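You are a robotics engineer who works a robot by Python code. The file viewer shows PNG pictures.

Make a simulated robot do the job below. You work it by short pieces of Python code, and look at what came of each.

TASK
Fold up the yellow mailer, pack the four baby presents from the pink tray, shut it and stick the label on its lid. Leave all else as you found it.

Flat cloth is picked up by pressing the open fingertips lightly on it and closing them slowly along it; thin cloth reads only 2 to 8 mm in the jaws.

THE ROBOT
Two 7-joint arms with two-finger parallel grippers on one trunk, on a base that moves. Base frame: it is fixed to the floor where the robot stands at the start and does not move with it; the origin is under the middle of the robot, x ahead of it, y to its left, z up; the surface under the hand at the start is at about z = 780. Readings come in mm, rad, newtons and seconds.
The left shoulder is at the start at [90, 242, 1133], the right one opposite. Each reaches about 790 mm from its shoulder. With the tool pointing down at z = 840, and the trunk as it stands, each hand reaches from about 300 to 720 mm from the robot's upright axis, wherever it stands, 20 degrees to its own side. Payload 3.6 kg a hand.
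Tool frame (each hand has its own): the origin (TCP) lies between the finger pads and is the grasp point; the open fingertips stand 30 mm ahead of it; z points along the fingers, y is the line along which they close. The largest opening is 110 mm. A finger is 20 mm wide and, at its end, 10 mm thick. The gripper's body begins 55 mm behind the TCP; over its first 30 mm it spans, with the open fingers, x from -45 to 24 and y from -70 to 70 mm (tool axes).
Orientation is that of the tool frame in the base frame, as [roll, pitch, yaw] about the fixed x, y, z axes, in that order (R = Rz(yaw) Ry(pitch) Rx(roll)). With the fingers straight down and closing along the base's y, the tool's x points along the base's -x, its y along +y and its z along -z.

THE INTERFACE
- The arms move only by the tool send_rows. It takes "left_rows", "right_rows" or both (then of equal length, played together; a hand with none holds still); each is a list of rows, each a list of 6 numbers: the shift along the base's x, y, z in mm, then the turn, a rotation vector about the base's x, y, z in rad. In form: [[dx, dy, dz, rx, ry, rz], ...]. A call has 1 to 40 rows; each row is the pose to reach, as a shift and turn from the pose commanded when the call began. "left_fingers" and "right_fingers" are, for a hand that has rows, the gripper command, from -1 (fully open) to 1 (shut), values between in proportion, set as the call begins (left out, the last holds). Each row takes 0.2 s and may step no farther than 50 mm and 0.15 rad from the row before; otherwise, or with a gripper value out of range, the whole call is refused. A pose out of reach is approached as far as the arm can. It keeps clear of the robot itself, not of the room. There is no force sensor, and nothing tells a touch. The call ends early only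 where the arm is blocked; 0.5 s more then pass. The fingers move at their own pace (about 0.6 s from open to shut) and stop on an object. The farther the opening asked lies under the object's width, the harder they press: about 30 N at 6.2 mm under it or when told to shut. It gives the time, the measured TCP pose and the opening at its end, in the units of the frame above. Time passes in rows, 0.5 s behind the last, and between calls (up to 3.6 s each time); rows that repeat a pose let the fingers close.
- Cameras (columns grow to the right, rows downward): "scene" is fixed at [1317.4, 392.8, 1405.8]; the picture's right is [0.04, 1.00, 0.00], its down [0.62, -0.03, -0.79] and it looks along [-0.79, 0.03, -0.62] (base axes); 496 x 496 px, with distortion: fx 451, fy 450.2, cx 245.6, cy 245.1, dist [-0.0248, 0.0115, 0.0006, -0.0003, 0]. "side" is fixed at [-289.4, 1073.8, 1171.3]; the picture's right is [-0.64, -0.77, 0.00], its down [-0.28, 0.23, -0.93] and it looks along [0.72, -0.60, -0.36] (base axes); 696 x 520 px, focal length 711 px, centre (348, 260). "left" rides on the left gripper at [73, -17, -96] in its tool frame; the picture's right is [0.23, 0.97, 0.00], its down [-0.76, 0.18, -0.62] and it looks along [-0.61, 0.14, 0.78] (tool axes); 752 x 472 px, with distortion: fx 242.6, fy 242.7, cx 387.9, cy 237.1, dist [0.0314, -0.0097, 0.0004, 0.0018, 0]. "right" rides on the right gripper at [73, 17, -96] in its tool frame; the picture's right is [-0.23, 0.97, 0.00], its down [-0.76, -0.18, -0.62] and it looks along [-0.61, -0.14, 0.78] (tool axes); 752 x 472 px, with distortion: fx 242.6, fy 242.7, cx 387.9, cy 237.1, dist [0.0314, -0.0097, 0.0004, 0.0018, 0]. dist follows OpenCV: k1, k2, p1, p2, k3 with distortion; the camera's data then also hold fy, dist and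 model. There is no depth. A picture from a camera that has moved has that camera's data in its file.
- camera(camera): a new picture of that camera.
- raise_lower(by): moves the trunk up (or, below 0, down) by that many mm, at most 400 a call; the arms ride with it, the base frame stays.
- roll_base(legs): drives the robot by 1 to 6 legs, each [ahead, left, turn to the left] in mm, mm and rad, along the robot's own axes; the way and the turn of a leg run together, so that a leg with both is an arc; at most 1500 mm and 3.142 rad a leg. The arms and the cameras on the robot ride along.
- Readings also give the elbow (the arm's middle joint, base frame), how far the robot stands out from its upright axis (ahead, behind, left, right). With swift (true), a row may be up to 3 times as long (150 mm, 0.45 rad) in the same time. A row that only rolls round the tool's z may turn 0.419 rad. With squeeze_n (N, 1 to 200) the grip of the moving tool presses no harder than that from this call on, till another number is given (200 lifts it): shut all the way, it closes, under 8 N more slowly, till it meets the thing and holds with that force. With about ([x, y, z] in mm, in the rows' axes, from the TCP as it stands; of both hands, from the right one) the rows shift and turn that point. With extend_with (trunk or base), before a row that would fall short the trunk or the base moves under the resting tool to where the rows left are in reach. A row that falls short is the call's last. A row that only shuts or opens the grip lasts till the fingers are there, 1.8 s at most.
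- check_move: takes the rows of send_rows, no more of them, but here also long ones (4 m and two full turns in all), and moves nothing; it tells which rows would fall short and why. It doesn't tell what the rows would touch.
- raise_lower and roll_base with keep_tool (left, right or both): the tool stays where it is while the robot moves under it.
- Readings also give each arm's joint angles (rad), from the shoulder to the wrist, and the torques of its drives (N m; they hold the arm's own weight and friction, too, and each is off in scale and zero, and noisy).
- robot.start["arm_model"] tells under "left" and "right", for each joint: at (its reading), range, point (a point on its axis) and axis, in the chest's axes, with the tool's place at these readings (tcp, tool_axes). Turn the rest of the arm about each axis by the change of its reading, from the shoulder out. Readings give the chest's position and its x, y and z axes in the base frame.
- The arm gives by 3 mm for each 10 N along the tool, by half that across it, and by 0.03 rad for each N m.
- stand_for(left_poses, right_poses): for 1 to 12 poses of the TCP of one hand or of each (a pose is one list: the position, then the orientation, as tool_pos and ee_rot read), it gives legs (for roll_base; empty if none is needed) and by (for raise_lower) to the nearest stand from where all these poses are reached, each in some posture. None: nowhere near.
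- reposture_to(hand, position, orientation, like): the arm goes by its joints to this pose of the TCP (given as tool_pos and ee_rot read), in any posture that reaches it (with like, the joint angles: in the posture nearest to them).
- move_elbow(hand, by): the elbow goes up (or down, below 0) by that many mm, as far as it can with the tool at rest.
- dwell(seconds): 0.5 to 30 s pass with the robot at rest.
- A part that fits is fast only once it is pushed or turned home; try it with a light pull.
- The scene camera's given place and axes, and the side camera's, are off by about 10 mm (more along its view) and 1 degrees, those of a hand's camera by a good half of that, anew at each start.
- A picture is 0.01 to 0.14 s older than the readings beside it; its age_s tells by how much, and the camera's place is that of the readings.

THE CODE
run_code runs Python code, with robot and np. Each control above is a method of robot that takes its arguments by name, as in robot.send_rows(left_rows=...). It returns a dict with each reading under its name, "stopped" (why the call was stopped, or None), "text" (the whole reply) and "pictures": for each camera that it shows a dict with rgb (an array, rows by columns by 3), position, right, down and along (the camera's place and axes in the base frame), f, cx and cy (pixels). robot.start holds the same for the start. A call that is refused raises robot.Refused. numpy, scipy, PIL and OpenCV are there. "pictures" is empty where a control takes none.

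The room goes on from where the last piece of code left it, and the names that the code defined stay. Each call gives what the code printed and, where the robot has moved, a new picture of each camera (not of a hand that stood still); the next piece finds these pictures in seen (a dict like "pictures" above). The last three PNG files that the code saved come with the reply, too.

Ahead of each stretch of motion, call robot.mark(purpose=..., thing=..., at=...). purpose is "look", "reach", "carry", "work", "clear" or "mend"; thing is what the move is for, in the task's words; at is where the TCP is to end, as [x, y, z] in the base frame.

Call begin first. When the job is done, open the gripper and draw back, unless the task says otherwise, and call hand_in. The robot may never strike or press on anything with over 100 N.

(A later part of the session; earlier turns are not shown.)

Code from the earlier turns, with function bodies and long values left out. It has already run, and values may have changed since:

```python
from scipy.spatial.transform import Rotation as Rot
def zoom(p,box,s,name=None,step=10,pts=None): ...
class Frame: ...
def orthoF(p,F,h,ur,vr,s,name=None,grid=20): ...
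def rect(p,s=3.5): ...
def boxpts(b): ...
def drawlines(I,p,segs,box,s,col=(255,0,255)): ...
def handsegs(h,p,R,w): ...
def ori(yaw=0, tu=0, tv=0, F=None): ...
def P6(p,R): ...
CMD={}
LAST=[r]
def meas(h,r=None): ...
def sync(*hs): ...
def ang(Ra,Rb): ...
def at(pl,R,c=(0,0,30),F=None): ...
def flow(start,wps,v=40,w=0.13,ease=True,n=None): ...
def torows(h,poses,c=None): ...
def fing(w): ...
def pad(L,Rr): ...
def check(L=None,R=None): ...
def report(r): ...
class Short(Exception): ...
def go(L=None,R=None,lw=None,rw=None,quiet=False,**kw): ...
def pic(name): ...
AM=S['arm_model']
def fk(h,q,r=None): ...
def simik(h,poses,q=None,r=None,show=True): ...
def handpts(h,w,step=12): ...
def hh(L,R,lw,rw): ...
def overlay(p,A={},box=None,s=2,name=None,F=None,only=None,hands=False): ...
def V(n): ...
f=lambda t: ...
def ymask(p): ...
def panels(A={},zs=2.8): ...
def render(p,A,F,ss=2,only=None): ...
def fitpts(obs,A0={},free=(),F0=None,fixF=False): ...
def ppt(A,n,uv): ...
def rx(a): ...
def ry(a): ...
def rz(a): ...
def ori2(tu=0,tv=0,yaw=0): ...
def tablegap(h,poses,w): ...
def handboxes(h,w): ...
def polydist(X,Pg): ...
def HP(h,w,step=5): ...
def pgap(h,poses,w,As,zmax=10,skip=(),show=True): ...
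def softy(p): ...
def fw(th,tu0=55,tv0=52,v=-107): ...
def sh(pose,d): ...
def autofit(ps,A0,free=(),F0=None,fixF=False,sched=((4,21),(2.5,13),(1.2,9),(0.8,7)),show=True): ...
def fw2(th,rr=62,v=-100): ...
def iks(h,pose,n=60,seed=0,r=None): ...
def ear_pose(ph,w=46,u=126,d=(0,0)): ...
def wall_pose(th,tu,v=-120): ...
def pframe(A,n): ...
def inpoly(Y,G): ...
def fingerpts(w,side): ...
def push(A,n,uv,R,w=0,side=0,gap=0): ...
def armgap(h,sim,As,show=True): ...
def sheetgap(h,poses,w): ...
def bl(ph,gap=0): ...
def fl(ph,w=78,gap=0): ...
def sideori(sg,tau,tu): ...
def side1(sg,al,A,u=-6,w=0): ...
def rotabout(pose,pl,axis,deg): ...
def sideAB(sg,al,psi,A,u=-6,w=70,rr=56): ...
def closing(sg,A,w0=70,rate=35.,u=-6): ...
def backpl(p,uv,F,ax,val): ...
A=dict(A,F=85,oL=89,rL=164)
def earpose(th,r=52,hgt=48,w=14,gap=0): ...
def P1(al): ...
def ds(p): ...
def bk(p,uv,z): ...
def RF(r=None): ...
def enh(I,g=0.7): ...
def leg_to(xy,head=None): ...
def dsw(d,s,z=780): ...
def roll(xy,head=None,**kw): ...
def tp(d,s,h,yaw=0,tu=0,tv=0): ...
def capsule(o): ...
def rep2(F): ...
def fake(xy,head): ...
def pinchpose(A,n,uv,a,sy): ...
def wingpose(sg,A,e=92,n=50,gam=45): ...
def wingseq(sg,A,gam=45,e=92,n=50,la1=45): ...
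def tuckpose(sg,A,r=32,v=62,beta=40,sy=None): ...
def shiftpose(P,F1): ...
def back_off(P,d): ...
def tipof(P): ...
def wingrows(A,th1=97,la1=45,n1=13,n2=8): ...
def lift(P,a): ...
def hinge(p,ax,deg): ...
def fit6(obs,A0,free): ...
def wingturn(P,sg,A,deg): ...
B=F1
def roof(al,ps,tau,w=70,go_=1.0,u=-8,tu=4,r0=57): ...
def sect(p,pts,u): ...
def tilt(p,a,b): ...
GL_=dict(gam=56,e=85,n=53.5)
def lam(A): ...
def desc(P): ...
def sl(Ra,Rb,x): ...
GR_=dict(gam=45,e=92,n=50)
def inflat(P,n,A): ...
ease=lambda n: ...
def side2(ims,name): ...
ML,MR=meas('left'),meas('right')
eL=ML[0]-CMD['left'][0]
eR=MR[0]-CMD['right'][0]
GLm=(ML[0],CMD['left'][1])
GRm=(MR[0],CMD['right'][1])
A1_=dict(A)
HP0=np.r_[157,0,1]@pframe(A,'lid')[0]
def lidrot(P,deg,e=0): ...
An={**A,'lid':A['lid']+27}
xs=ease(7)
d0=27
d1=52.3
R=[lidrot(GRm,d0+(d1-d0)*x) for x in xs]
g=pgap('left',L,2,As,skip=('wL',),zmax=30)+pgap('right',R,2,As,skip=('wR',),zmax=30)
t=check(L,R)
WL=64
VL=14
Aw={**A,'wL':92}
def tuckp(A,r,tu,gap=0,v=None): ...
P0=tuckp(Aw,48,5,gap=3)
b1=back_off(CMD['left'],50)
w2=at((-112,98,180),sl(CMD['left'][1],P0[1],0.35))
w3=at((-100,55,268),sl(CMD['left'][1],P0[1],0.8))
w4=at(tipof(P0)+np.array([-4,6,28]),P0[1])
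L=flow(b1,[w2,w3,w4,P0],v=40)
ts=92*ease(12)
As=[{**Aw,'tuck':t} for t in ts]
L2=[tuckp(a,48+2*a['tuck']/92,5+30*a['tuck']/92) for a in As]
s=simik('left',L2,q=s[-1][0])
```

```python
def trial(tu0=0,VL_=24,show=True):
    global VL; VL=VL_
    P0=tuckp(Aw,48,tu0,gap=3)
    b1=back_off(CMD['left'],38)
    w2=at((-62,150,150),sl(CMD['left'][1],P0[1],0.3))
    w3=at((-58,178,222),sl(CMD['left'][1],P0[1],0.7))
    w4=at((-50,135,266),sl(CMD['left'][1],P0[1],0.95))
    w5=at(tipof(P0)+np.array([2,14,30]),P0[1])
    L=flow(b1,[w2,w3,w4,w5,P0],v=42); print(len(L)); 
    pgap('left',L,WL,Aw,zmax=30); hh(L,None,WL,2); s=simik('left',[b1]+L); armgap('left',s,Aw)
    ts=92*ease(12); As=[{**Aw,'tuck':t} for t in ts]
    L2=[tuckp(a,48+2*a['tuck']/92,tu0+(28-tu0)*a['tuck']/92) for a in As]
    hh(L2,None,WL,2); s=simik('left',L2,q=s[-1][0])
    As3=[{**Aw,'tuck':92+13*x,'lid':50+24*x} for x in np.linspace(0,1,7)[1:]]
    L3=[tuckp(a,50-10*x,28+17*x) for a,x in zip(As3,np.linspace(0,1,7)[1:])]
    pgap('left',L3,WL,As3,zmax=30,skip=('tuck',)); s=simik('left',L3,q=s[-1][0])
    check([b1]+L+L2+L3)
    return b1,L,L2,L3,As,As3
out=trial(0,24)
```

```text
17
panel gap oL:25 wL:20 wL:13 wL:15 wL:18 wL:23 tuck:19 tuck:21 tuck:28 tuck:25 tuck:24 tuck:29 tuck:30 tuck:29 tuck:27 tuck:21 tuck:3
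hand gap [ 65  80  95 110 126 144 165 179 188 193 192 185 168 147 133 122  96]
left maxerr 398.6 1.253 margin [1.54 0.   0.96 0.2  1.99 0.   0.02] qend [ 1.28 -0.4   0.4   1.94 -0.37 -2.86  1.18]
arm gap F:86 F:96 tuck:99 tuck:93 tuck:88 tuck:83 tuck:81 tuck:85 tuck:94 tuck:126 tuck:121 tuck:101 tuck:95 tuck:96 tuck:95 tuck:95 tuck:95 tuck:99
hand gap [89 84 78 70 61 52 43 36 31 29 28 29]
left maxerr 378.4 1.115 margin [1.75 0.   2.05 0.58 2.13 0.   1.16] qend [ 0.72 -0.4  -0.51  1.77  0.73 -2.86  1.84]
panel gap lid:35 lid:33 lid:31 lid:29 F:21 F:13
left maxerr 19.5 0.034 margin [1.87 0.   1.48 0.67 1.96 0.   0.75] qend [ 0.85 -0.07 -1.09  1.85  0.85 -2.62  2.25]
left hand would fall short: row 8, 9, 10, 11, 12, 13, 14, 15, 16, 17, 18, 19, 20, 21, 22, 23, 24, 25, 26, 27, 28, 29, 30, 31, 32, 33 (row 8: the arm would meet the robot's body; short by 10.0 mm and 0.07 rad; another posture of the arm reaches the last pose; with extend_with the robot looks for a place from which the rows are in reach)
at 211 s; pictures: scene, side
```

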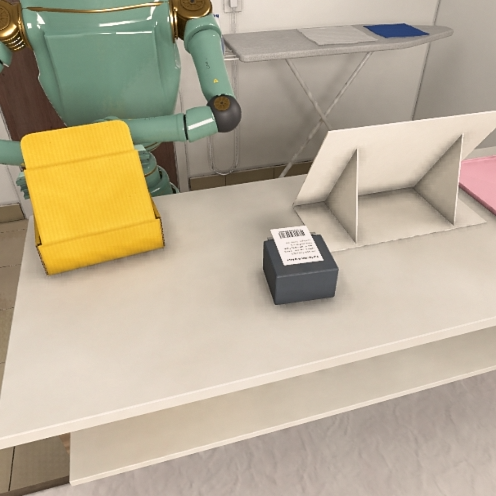

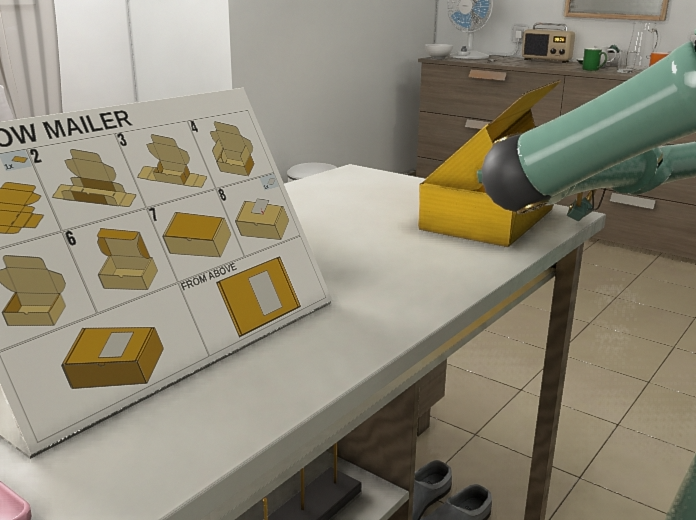

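```python
b1,L,L2,L3,As,As3=out
s=simik('left',[b1]+L,show=False)
for o in s[:10]: print(o[0].round(2),round(o[1],1),o[3][3].round(),o[3][5].round())
print(AM['left']['range']); print(AM['left']['at']); print(np.round(AM['left']['axis'],2)); print(np.round(AM['left']['point']))
q0=[1.637,0.717,-1.377,1.735,1.749,-1.421,0.89]
s=simik('left',L[8:]+L2+L3,q=q0)
for o in s[::3]: print(o[0].round(2),round(o[1],1),o[3][3].round(),o[3][5].round())
```

```text
[ 1.05  0.19 -1.6   1.92  0.73 -2.82  2.99] 0.0 [191. 370. 930.] [208.  82. 935.]
[ 1.04  0.23 -1.54  2.01  0.82 -2.86  2.97] 0.0 [187. 382. 929.] [203.  95. 956.]
[ 0.99  0.26 -1.45  2.1   0.85 -2.86  2.88] 0.1 [176. 391. 922.] [199. 108. 978.]
[ 0.92  0.28 -1.32  2.18  0.87 -2.86  2.75] 0.1 [162. 394. 909.] [ 197.  123. 1002.]
[ 0.82  0.25 -1.14  2.25  0.88 -2.86  2.56] 0.1 [143. 386. 891.] [ 198.  138. 1030.]
[ 0.69  0.14 -0.91  2.29  0.85 -2.86  2.3 ] 0.1 [121. 353. 868.] [ 205.  153. 1060.]
[ 0.58 -0.07 -0.67  2.31  0.75 -2.86  1.95] 0.0 [102. 288. 855.] [ 217.  169. 1092.]
[ 0.55 -0.35 -0.45  2.3   0.59 -2.86  1.57] 0.0 [ 98. 208. 872.] [ 233.  187. 1127.]
[ 0.63 -0.4  -0.24  2.26  0.45 -2.86  1.3 ] 56.0 [120. 201. 888.] [ 258.  228. 1141.]
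[ 0.82 -0.4  -0.03  2.22  0.23 -2.86  1.05] 131.7 [165. 212. 918.] [ 275.  278. 1178.]
[[-1.15192, 2.96706], [-0.40143, 2.56563], [-2.56563, 2.56563], [0.03491, 2.51327], [-2.86234, 2.86234], [-2.86234, 2.86234], [-3.00197, 3.00197]]
[0.85102, 1.33064, -0.61261, 2.17677, 2.18445, -2.13785, 1.47829]
[[ 0.   -1.   -0.  ]
 [ 0.66 -0.    0.75]
 [-0.18 -0.97  0.16]
 [ 0.22 -0.19 -0.96]
 [-0.69  0.67 -0.29]
 [-0.94 -0.08  0.32]
 [-0.2  -0.    0.98]]
[[ 19. 174.   0.]
 [ 19. 242.   0.]
 [ 36. 332. -14.]
 [103. 541. -41.]
 [187. 500. -14.]
 [321. 370.  43.]
 [332. 370. -11.]]
left maxerr 0.1 0.001 margin [0.85 0.34 0.53 0.34 0.33 0.83 0.14] qend [ 1.92 -0.06 -2.04  1.85  1.52 -1.87  2.86]
[ 2.06  0.61 -1.68  2.17  1.99 -1.94  2.47] 0.0 [ 202.  496. 1211.] [ 274.  216. 1194.]
[ 2.12  0.47 -1.61  1.72  2.47 -2.01  2.15] 0.0 [ 219.  458. 1234.] [ 365.  210. 1265.]
[ 2.08  0.16 -1.6   1.35  2.54 -2.03  2.09] 0.0 [ 254.  369. 1229.] [ 416.  131. 1262.]
[ 2.01  0.1  -1.62  1.36  2.42 -1.95  2.1 ] 0.0 [ 262.  352. 1209.] [ 411.  104. 1225.]
[ 2.01  0.12 -1.65  1.52  2.27 -1.87  2.2 ] 0.0 [ 262.  357. 1209.] [ 376.   91. 1207.]
[ 2.    0.12 -1.71  1.67  2.06 -1.81  2.33] 0.0 [ 263.  356. 1203.] [ 341.   79. 1172.]
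[ 1.98  0.1  -1.77  1.73  1.9  -1.79  2.43] 0.0 [ 265.  351. 1196.] [ 322.   72. 1143.]
[ 1.97  0.07 -1.84  1.79  1.77 -1.79  2.54] 0.0 [ 268.  343. 1191.] [ 303.   66. 1114.]
[ 1.94 -0.   -1.95  1.84  1.61 -1.82  2.73] 0.0 [ 271.  321. 1179.] [ 273.   55. 1065.]
at 211 s; pictures: none, as the robot has not moved
```

```python
def quietcheck(L=None,R=None):
    L,R=pad(L,R); k={}; n=len(L or R); idx=list(range(n)) if n<=40 else sorted(set(np.linspace(0,n-1,40).round().astype(int)))
    if L: k['left_rows']=torows('left',[L[i] for i in idx])
    if R: k['right_rows']=torows('right',[R[i] for i in idx])
    return robot.check_move(**k)['text']
P0=tuckp(Aw,48,0,gap=3); Rc=CMD['left'][1]
def route(p2,p3,p4,f2=0.3,f3=0.7,tv=0,yaw=0):
    Ro=lambda f,k:B.R@Rot.from_euler('x',tv*k,degrees=True).as_matrix()@Rot.from_euler('z',yaw*k,degrees=True).as_matrix()@B.R.T@sl(Rc,P0[1],f)
    return flow(b1,[at(p2,Ro(f2,0.5)),at(p3,Ro(f3,1)),at(p4,Ro(0.97,0.7)),at(tipof(P0)+np.array([2,14,30]),P0[1]),P0],v=44)
var={'a':dict(p2=(-55,160,140),p3=(-10,190,190),p4=(-10,150,262)),
     'b':dict(p2=(-55,160,140),p3=(-30,190,190),p4=(-30,150,262),tv=-25),
     'c':dict(p2=(-55,160,140),p3=(-30,190,190),p4=(-30,150,262),yaw=-30),
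     'd':dict(p2=(-55,160,140),p3=(-30,190,190),p4=(-30,150,262),yaw=30),
     'e':dict(p2=(-55,160,135),p3=(20,190,160),p4=(10,150,255),f2=0.35,f3=0.85),
     'f':dict(p2=(-55,160,135),p3=(0,190,170),p4=(0,150,255),f2=0.35,f3=0.85,tv=-20,yaw=-20)}
for k,v in var.items():
    Lx=route(**v); print(k,len(Lx),quietcheck([b1]+Lx+L2[1::2]+L3[1::2])[:230])
```

```text
a 17 left hand would fall short: row 9, 10, 11, 12, 13, 14, 15, 16, 17, 18, 19, 20, 21, 22, 23, 24, 25 (row 9: the arm would meet the robot's body; short by 22.0 mm and 0.122 rad; another posture of the arm reaches the last pose; with 
b 18 every row is in reach
c 19 every row is in reach
d 19 left hand would fall short: row 8, 9, 10, 11, 12, 13, 14, 15, 16, 17, 18, 19, 20, 21, 22, 23, 24, 25, 26, 27, 28 (row 8: the arm would meet the robot's body; short by 3.0 mm and 0.017 rad; another posture of the arm reaches the la
e 20 left hand would fall short: row 10, 11, 12, 13, 14, 15, 16, 17, 18, 19, 20, 21, 22, 23, 24, 25, 26, 27, 28 (row 10: the arm would meet the robot's body; short by 13.0 mm and 0.07 rad; another posture of the arm reaches the last po
f 20 every row is in reach
at 211 s; pictures: scene, side
```

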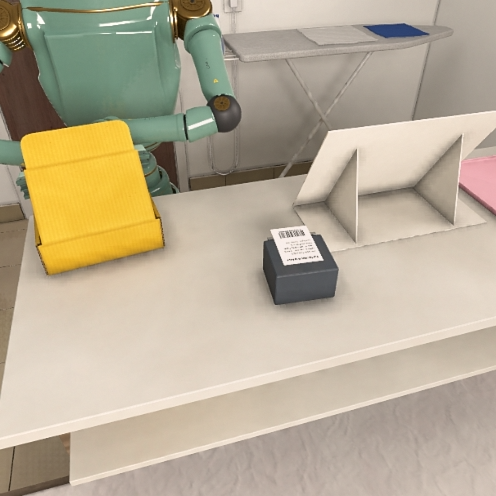

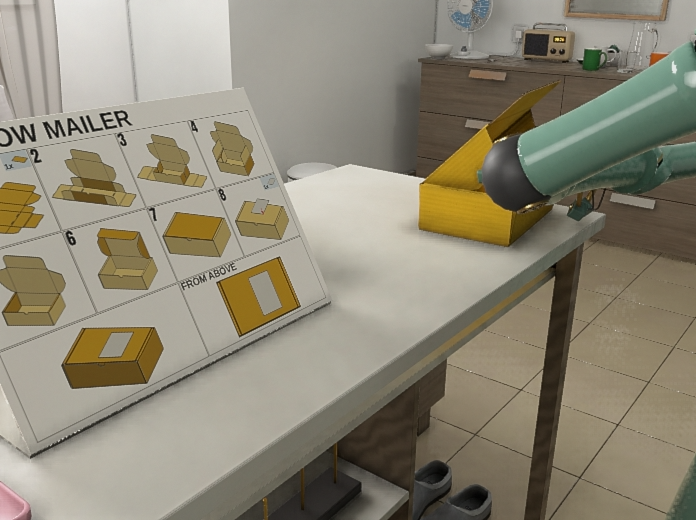

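```python
VL=24; P0=tuckp(Aw,52,0,gap=4)
Lx=route(p2=(-58,160,140),p3=(-35,186,195),p4=(-35,142,266),tv=-25,yaw=-12)
Lall=[CMD['left']]*2+flow(CMD['left'],[b1],n=2)+Lx
g=pgap('left',Lall[3:],WL,Aw,zmax=30); h=hh(Lall,None,WL,2); t=quietcheck(Lall+L2[1::2]+L3[1::2]); print(t,len(Lall))
sheetgap('left',Lall,WL)
if 'every row' in t and min(d for n,d in g[:-1])>=8 and h>30:
    robot.mark(purpose='reach',thing='tuck flap of the mailer lid',at=[float(x) for x in P0[0]])
    go(L=Lall,lw=WL,squeeze_n=200,quiet=True); rep2(B); A.update(wL=92); print(LAST[0]['left_joint angles'],LAST[0]['left_elbow'])
    overlay(pic('left'),A,None,1.5,'a.png')
    p=pic('side'); side2([enh(zoom(p,(405,50,605,260),3.5,step=20)),overlay(p,A,(405,50,605,260),3.5)],'b.png')
    overlay(pic('scene'),A,(0,90,200,290),5,'c.png',hands=True)
```

```text
panel gap oL:14 oL:22 wL:18 wL:10 wL:12 wL:17 wL:23 wL:30 lid:35 lid:38 tuck:41 tuck:37 tuck:37 tuck:44 tuck:44 tuck:38 tuck:31 tuck:28 tuck:24 tuck:4
hand gap [ 51  51  51  51  68  85 102 119 138 157 170 181 192 199 204 206 206 196 173 150 136 126  99]
every row is in reach 23
sheet gap [330, 330, 338, 348, 337, 327, 318, 308, 300, 292, 283, 275, 269, 262, 265, 280, 297, 312, 342, 378, 407, 424, 426]
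left tip [-52.7  24.6 235.8] err [-0.8  0.6  1.8] w 64.4
right tip [ -14.  -101.   110.8] err [-0.8  0.8  0.6] w 2.4
[1.861, 0.084, -1.367, 1.311, 2.419, -2.262, 2.271] [271.5, 346.6, 1173.6]
at 217 s; pictures: scene, left, side, a.png, b.png, c.png
```

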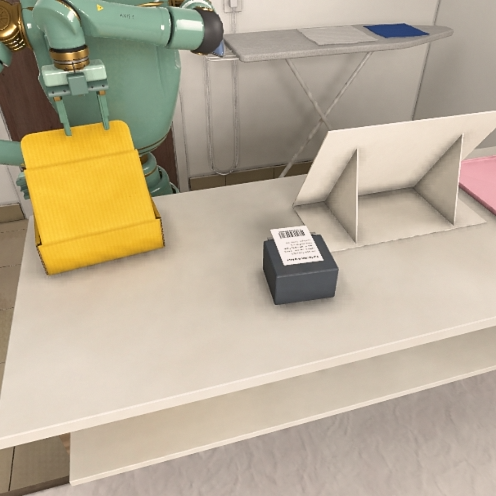

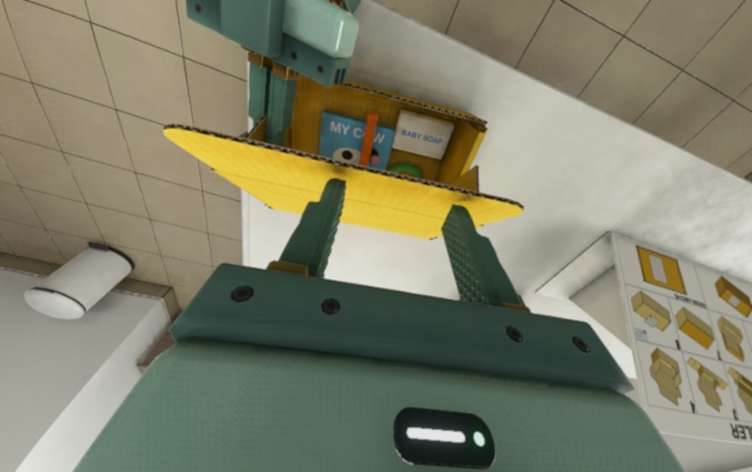

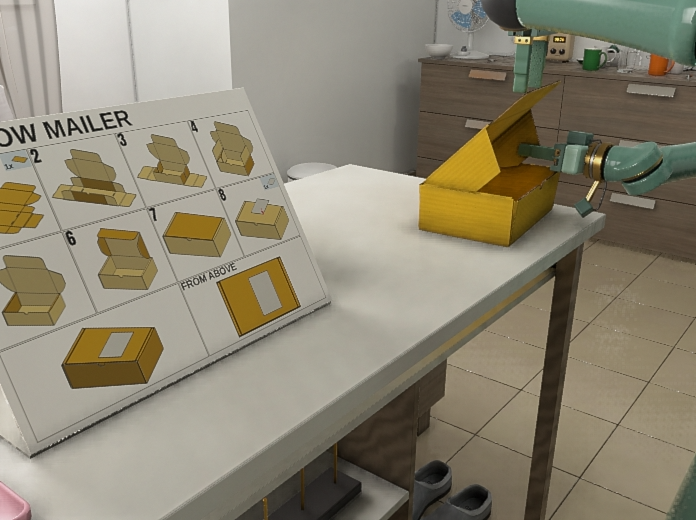

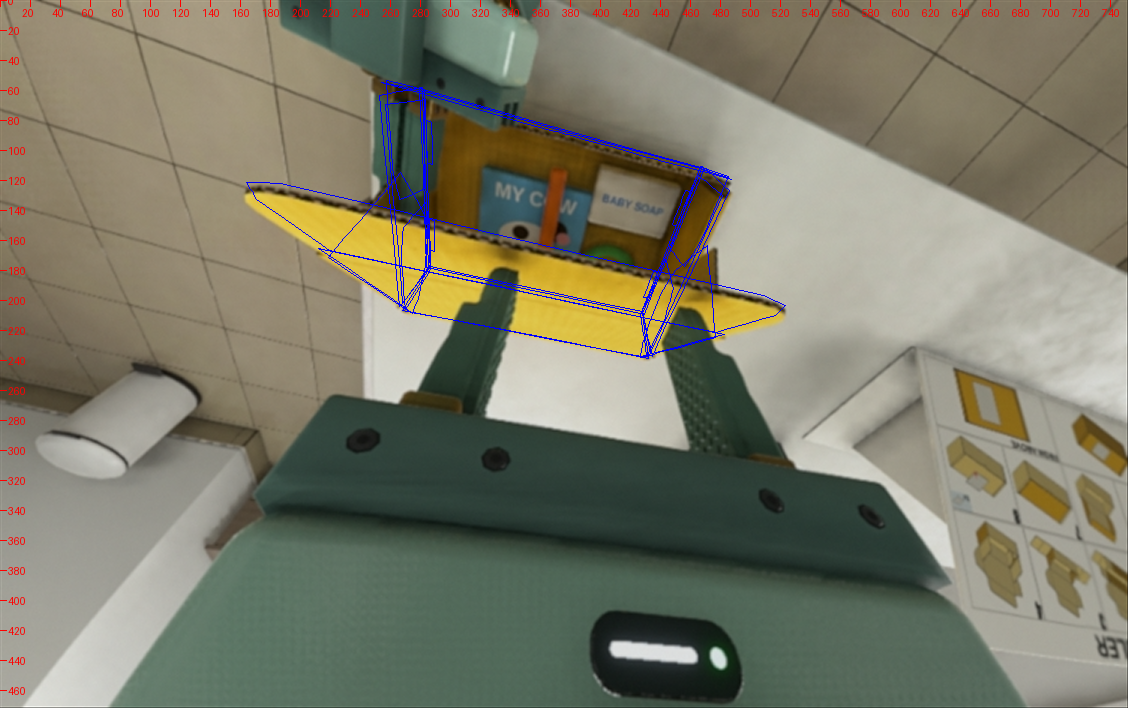

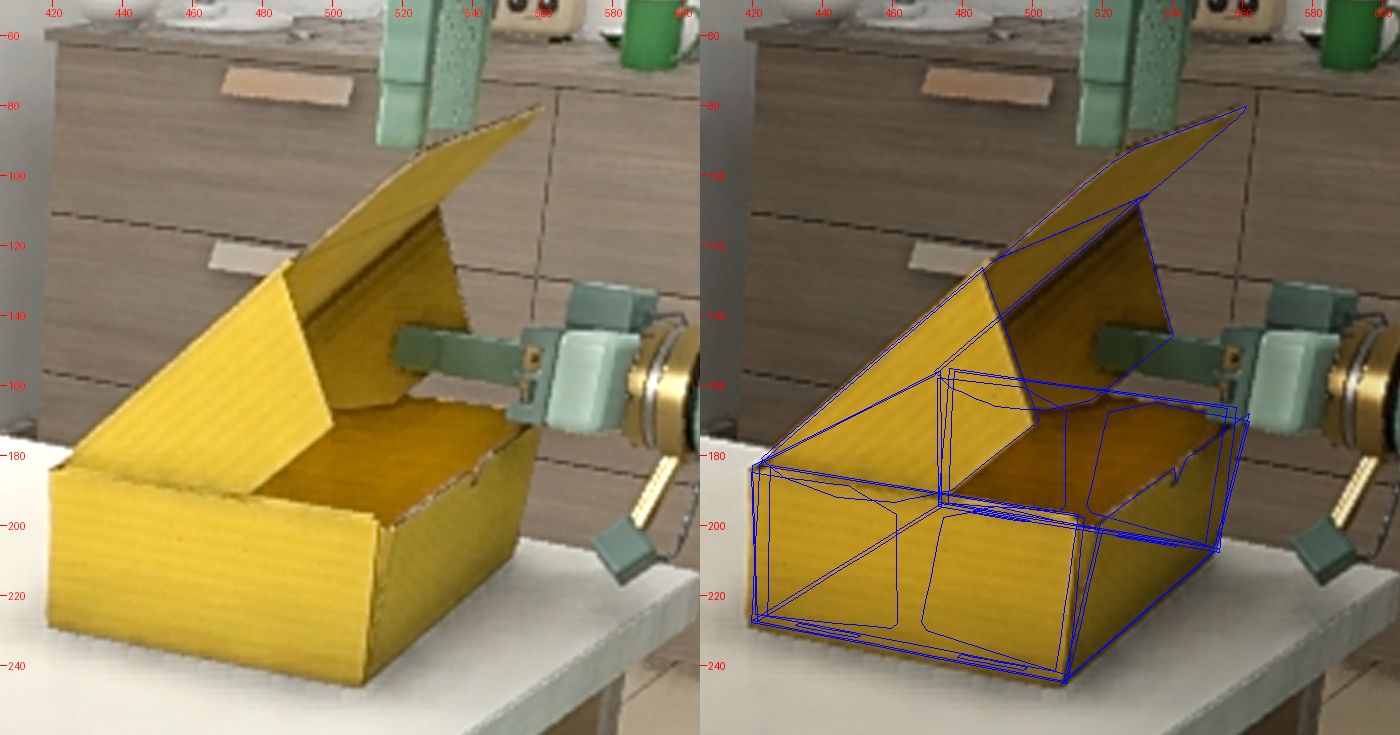

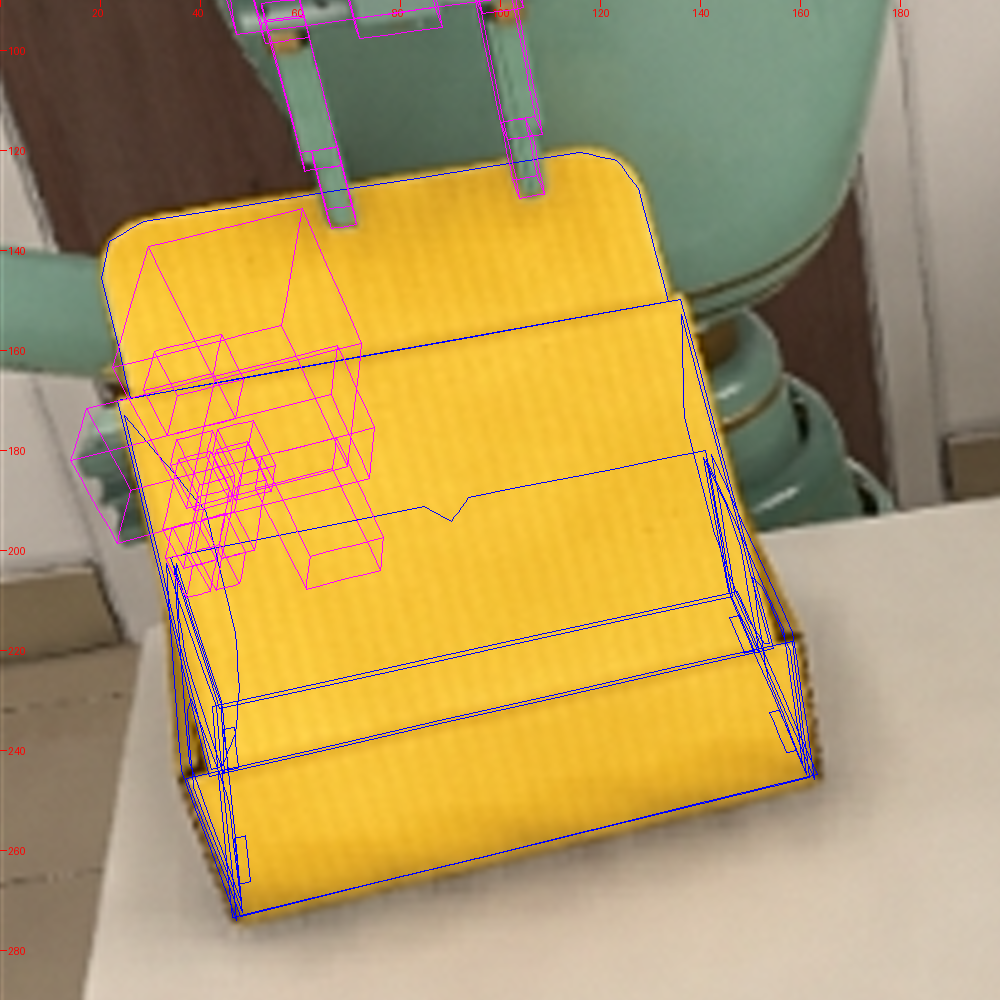

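```python
Aw=dict(A)
def tuckrow(t): return tuckp({**Aw,'tuck':t},52-2*t/90,28*t/90)
ts=np.array([2,9,18,28,38,45.]); L=[tuckrow(t) for t in ts]
robot.mark(purpose='work',thing='tuck flap of the mailer lid',at=[float(x) for x in tuckrow(90)[0]])
go(L=L,quiet=True); rep2(B); A.update(tuck=45)
def views(box=(405,70,605,260)):
    p=pic('side'); side2([enh(zoom(p,box,3.5,step=20)),overlay(p,A,box,3.5)],'b.png')
views(); overlay(pic('left'),A,(100,0,650,330),2,'a.png')
```

```text
left tip [-76.2  25.2 197.4] err [-1.6  1.1  5. ] w 64.0
right tip [ -14.1 -101.1  110.2] err [-0.9  0.7 -0. ] w 2.4
at 218 s; pictures: scene, left, side, b.png, a.png
```

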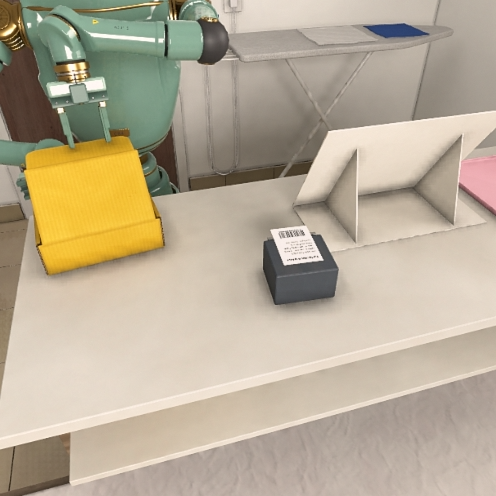

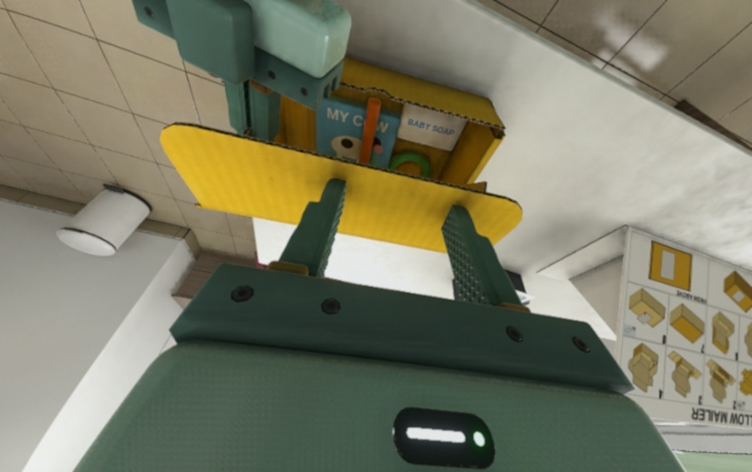

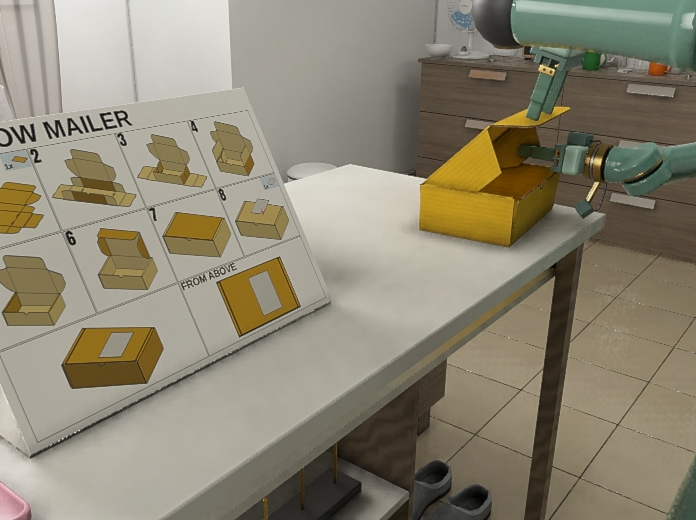

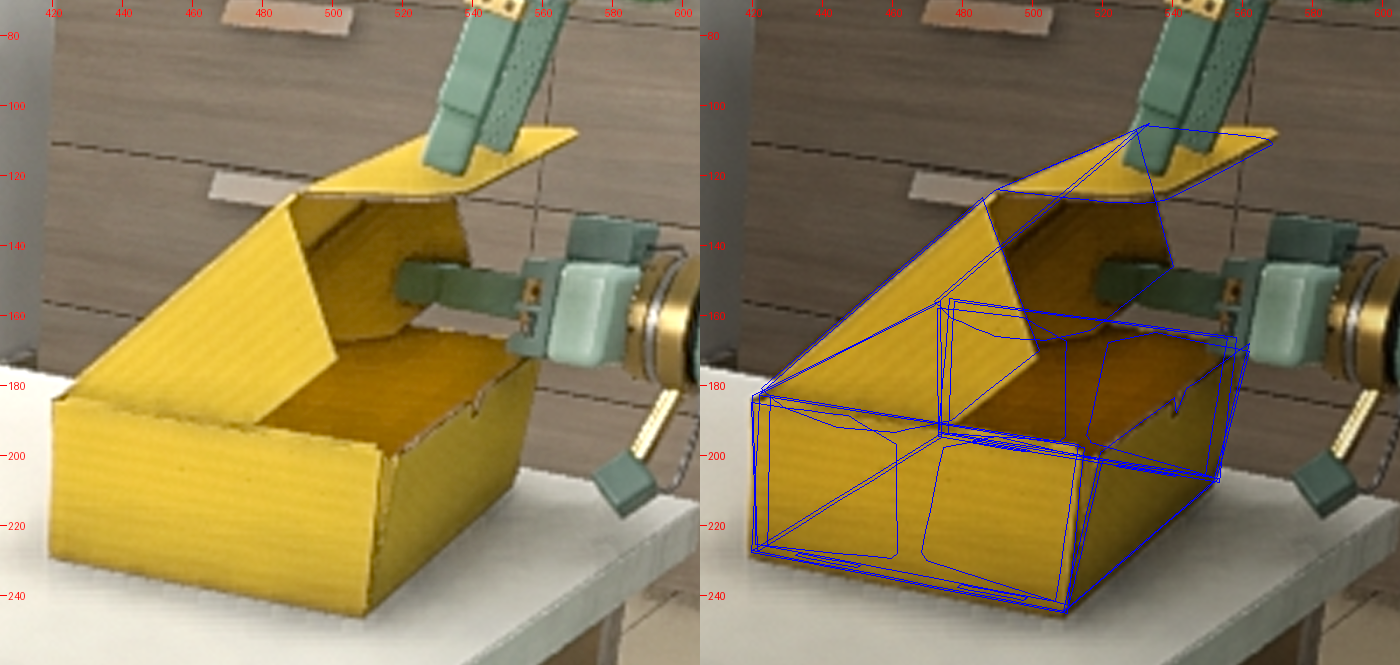

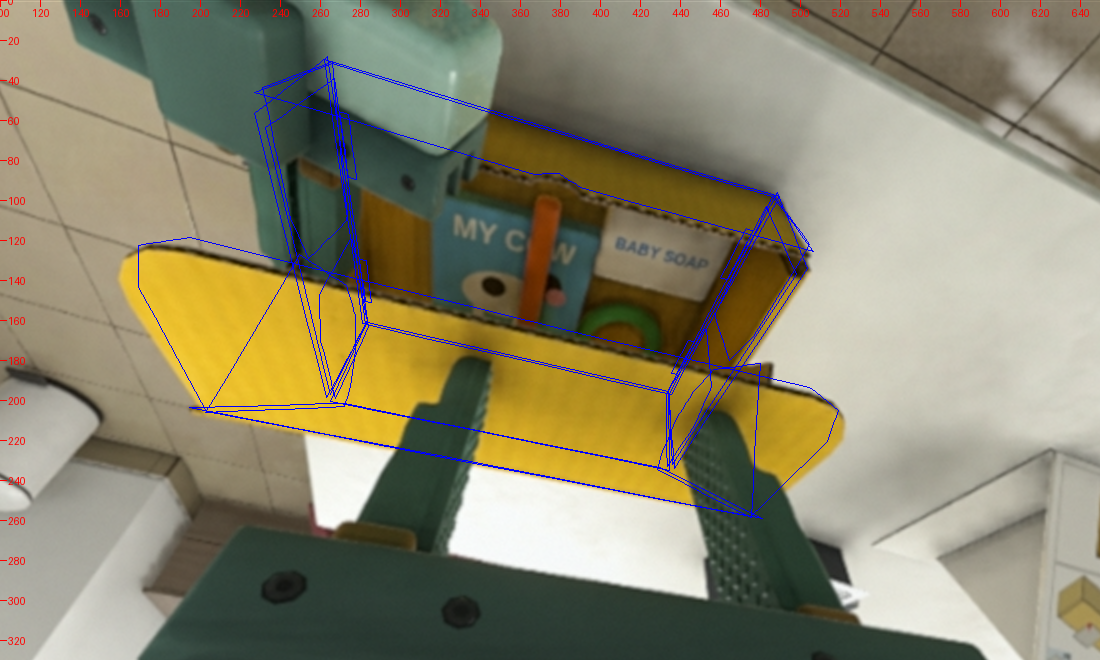

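```python
ts=np.array([52,62,72,82,90,95.]); L=[tuckrow(t) for t in ts]
if hh(L,None,WL,2)>15:
    go(L=L,quiet=True); rep2(B); A.update(tuck=91)
    views(); overlay(pic('left'),A,(100,0,650,330),2,'a.png'); overlay(pic('scene'),A,(0,90,200,290),5,'c.png')
```

```text
hand gap [46 37 31 29 28 29]
left tip [-61.4  23.9 158.8] err [-2.1 -0.1  5.2] w 64.4
right tip [ -13.1 -101.5  110.4] err [0.1 0.4 0.3] w 2.4
at 220 s; pictures: scene, left, side, b.png, a.png, c.png
```

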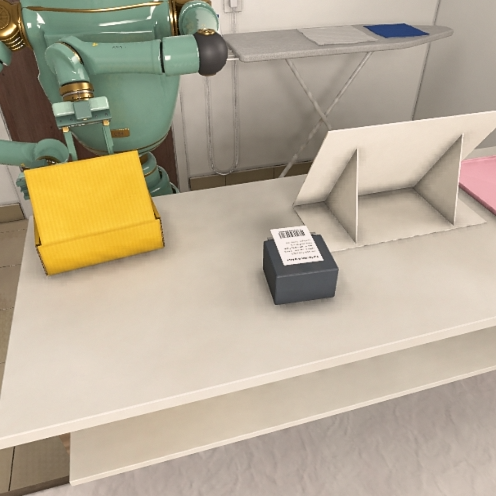

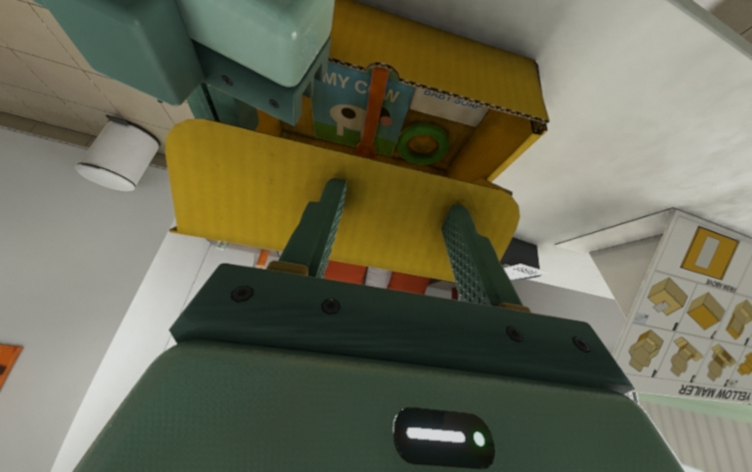

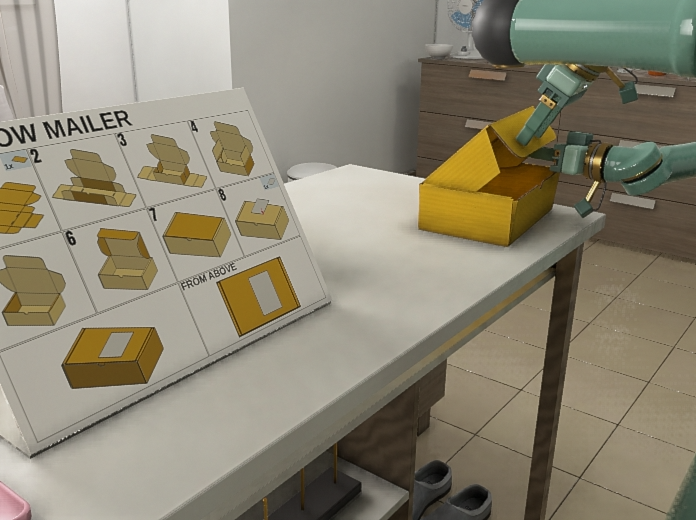

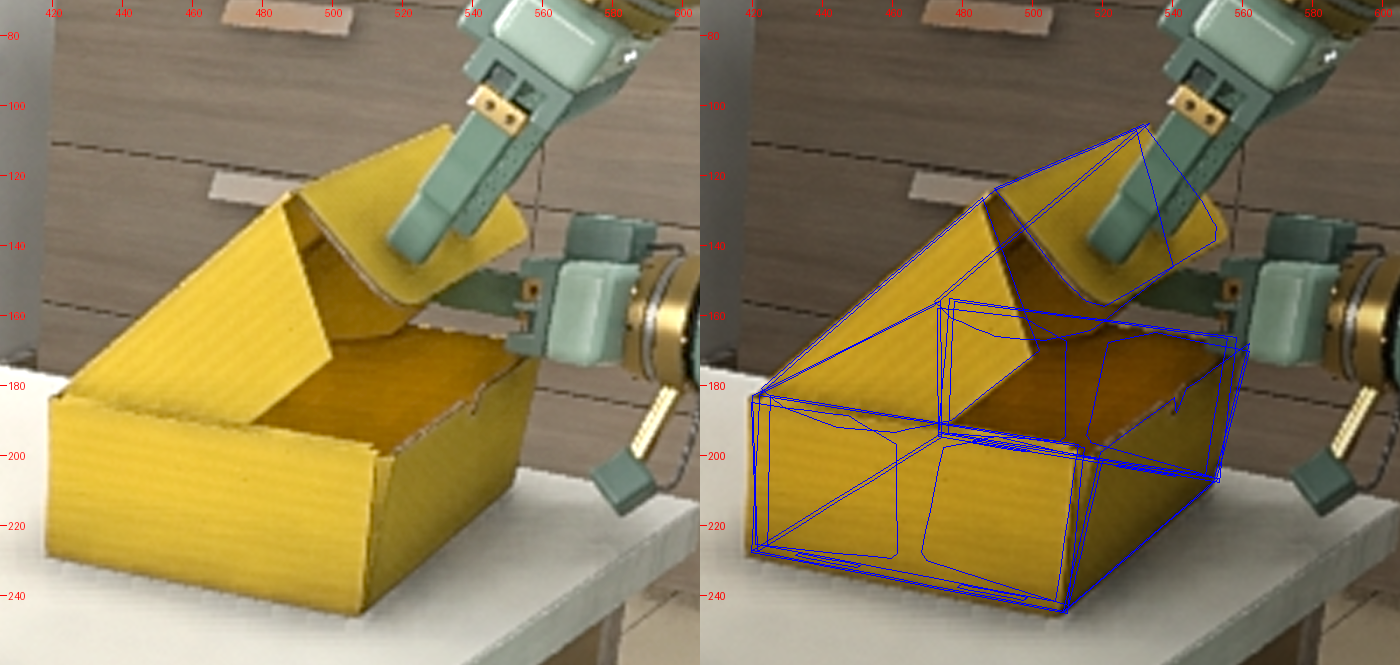

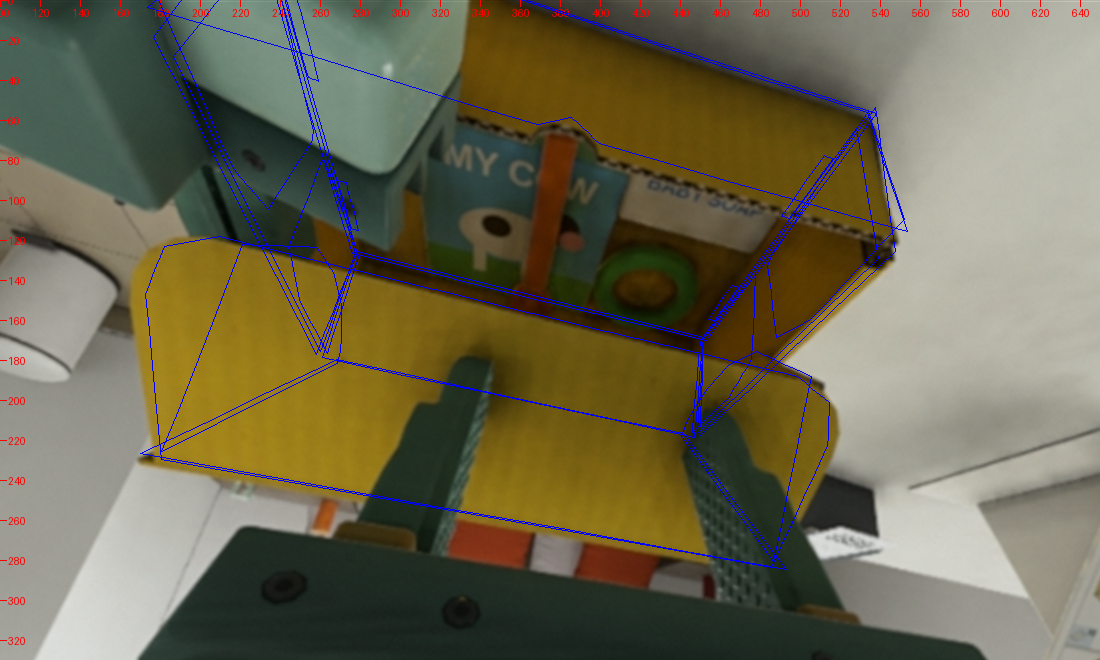

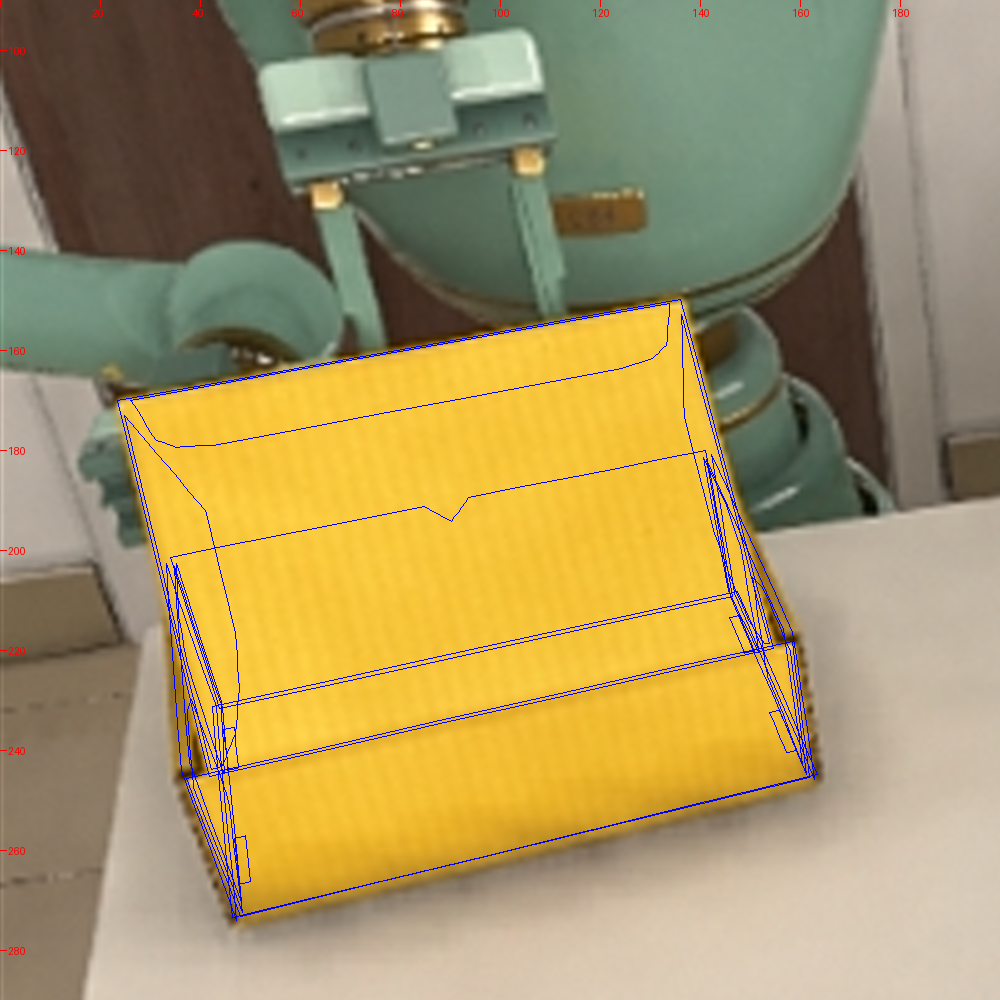

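```python
A.update(tuck=89); Ar={**A,'wR':92}
def lidp(A,e,v,R,gap=0): return push(A,'lid',(157+e,v),R,w=0,side=0,gap=gap)
Rc=CMD['right'][1]
def routeR(Rf,e,v,tv=0,yaw=0):
    Q=lidp(Ar,e,v,Rf,gap=4); b=back_off(CMD['right'],52)
    Ro=lambda f,k:B.R@Rot.from_euler('x',tv*k,degrees=True).as_matrix()@Rot.from_euler('z',yaw*k,degrees=True).as_matrix()@B.R.T@sl(Rc,Rf,f)
    return b,flow(b,[at((-72,-165,128),Ro(0.25,0.6)),at((-15,-180,165),Ro(0.65,1)),at((50,-110,175),Ro(0.95,0.4)),at(tipof(Q)+np.array([10,-14,20]),Rf),Q],v=44)
for kw,e,v,k2 in[(dict(tv=25),65,-25,{}),(dict(tv=20,yaw=20),65,-25,{}),(dict(tv=20,yaw=20),65,-25,dict(tv=10,yaw=10))]:
    Rf=ori(**kw); b,Rr=routeR(Rf,e,v,**k2); print(kw,k2,len(Rr),desc(Rr[-1]))
    pgap('right',[b]+Rr,20,Ar,zmax=30); hh(None,[b]+Rr,WL,20); tablegap('right',[b]+Rr,20)
    xs=np.linspace(0,1,7)[1:]; As3=[{**Ar,'tuck':95+12*x,'lid':50+24*x} for x in xs]
    L3=[tuckp(a,50-10*x,29+16*x) for a,x in zip(As3,xs)]; R3=[lidp(a,e,v,Rf) for a in As3]
    hh(L3,R3,WL,0); pgap('right',R3,0,As3,zmax=0)
    print(quietcheck([CMD['left']]*(1+len(Rr))+L3,[b]+Rr+R3)[:250])
```

```text
{'tv': 25} {} 18 (array([ 49.7, -25. , 135. ]), array([-0.  ,  0.42, -0.91]), array([-1., -0.,  0.]))
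panel gap tuck:15 tuck:12 tuck:15 wR:27 wR:37 wR:40 wR:40 wR:40 wR:41 wR:43 wR:46 wR:42 wR:31 wR:29 wR:32 lid:30 lid:27 lid:20 lid:0
hand gap [ 59  67  71  78  85  87  88  91  95 103 112 116 117 115 108  95  79  69  49]
table gap [ 33  47  60  75  90 106 125 134 143 151 157 160 162 164 166 164 156 146 127]
hand gap [50 57 63 68 73 78]
panel gap lid:18 lid:19 lid:20 lid:21 lid:21 lid:22
every row is in reach
{'tv': 20, 'yaw': 20} {} 18 (array([ 48.7, -25. , 134. ]), array([ 0.  ,  0.34, -0.94]), array([-0.94, -0.32, -0.12]))
panel gap tuck:15 tuck:12 tuck:16 wR:27 wR:38 tuck:41 tuck:40 wR:41 wR:41 wR:44 wR:47 wR:43 wR:31 wR:24 lid:31 lid:34 lid:32 lid:24 lid:3
hand gap [ 59  68  73  81  88  89  89  94 101 108 116 118 113 110 110 105  84  68  48]
table gap [ 33  46  59  73  88 104 122 135 144 153 159 162 164 166 167 165 156 145 126]
hand gap [48 53 58 63 69 74]
panel gap lid:21 lid:22 lid:23 lid:23 lid:24 lid:25
every row is in reach
{'tv': 20, 'yaw': 20} {'tv': 10, 'yaw': 10} 19 (array([ 48.7, -25. , 134. ]), array([ 0.  ,  0.34, -0.94]), array([-0.94, -0.32, -0.12]))
panel gap tuck:15 tuck:12 tuck:15 tuck:23 wR:34 tuck:41 tuck:41 tuck:41 wR:42 wR:43 wR:45 wR:48 wR:44 wR:32 wR:25 lid:32 lid:35 lid:32 lid:24 lid:3
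hand gap [ 59  69  75  83  92 101 103 106 112 121 131 140 138 128 120 115 107  86  68  48]
table gap [ 33  44  56  67  79  94 110 126 134 142 150 156 159 162 164 166 163 155 145 126]
hand gap [48 53 58 63 69 74]
panel gap lid:21 lid:22 lid:23 lid:23 lid:24 lid:25
every row is in reach
at 220 s; pictures: scene, side
```

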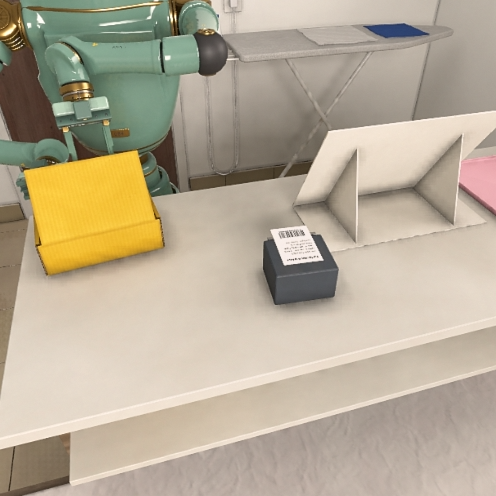

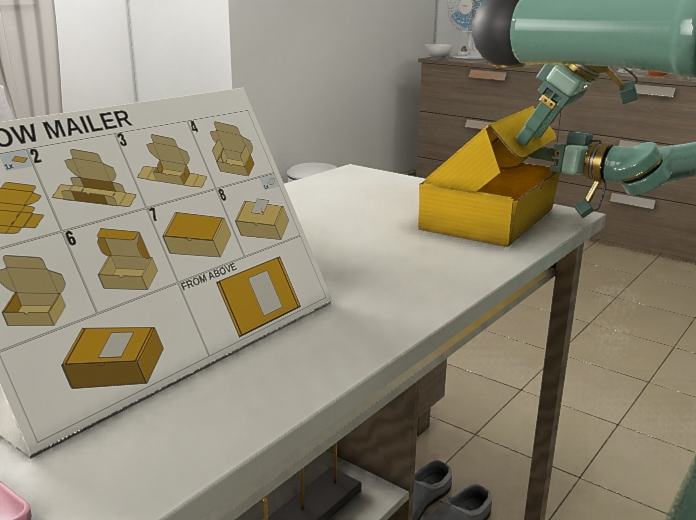

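```python
RF_=ori(tv=20,yaw=20); EE,VV=65,-18
Q=lidp(Ar,EE,VV,RF_,gap=4); b=back_off(CMD['right'],52)
Rr=flow(b,[at((-72,-165,128),sl(Rc,RF_,0.25)),at((-15,-184,165),sl(Rc,RF_,0.65)),at((52,-110,176),sl(Rc,RF_,0.95)),at(tipof(Q)+np.array([10,-10,20]),RF_)],v=44)
Rall=[CMD['right']]*2+flow(CMD['right'],[b],n=2)+Rr
g=pgap('right',Rall[3:],28,Ar,zmax=30); h=hh(None,Rall,WL,28); t=quietcheck(None,Rall); print(t)
if 'every row' in t and min(d for n,d in g)>=8 and h>20:
    robot.mark(purpose='reach',thing='lid of the mailer',at=[float(x) for x in Q[0]])
    go(R=Rall,rw=28,squeeze_n=200,quiet=True); rep2(B); A.update(wR=92); print(LAST[0]['right_joint angles'],LAST[0]['right_elbow'])
    views(); overlay(pic('left'),A,(100,0,650,330),2,'a.png'); overlay(pic('scene'),A,(0,90,200,290),5,'c.png')
```

```text
panel gap tuck:14 tuck:11 tuck:14 tuck:25 tuck:35 tuck:37 tuck:37 wR:39 wR:41 wR:44 wR:47 wR:39 wR:26 lid:28 lid:35 lid:36 lid:31 lid:25
hand gap [ 29  29  46  55  68  74  81  88  89  91  97 105 114 122 119 114 112 111 101  81  63]
every row is in reach
left tip [-61.6  24.7 155.7] err [-2.2  0.7  2.1] w 64.3
right tip [ 61.3 -25.8 153.7] err [ 2.7  2.2 -0.3] w 28.2
[1.744, 0.115, -1.456, 0.702, 2.367, -1.817, 0.581] [331.8, -140.3, 1130.1]
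at 225 s; pictures: scene, right, side, b.png, a.png, c.png
```

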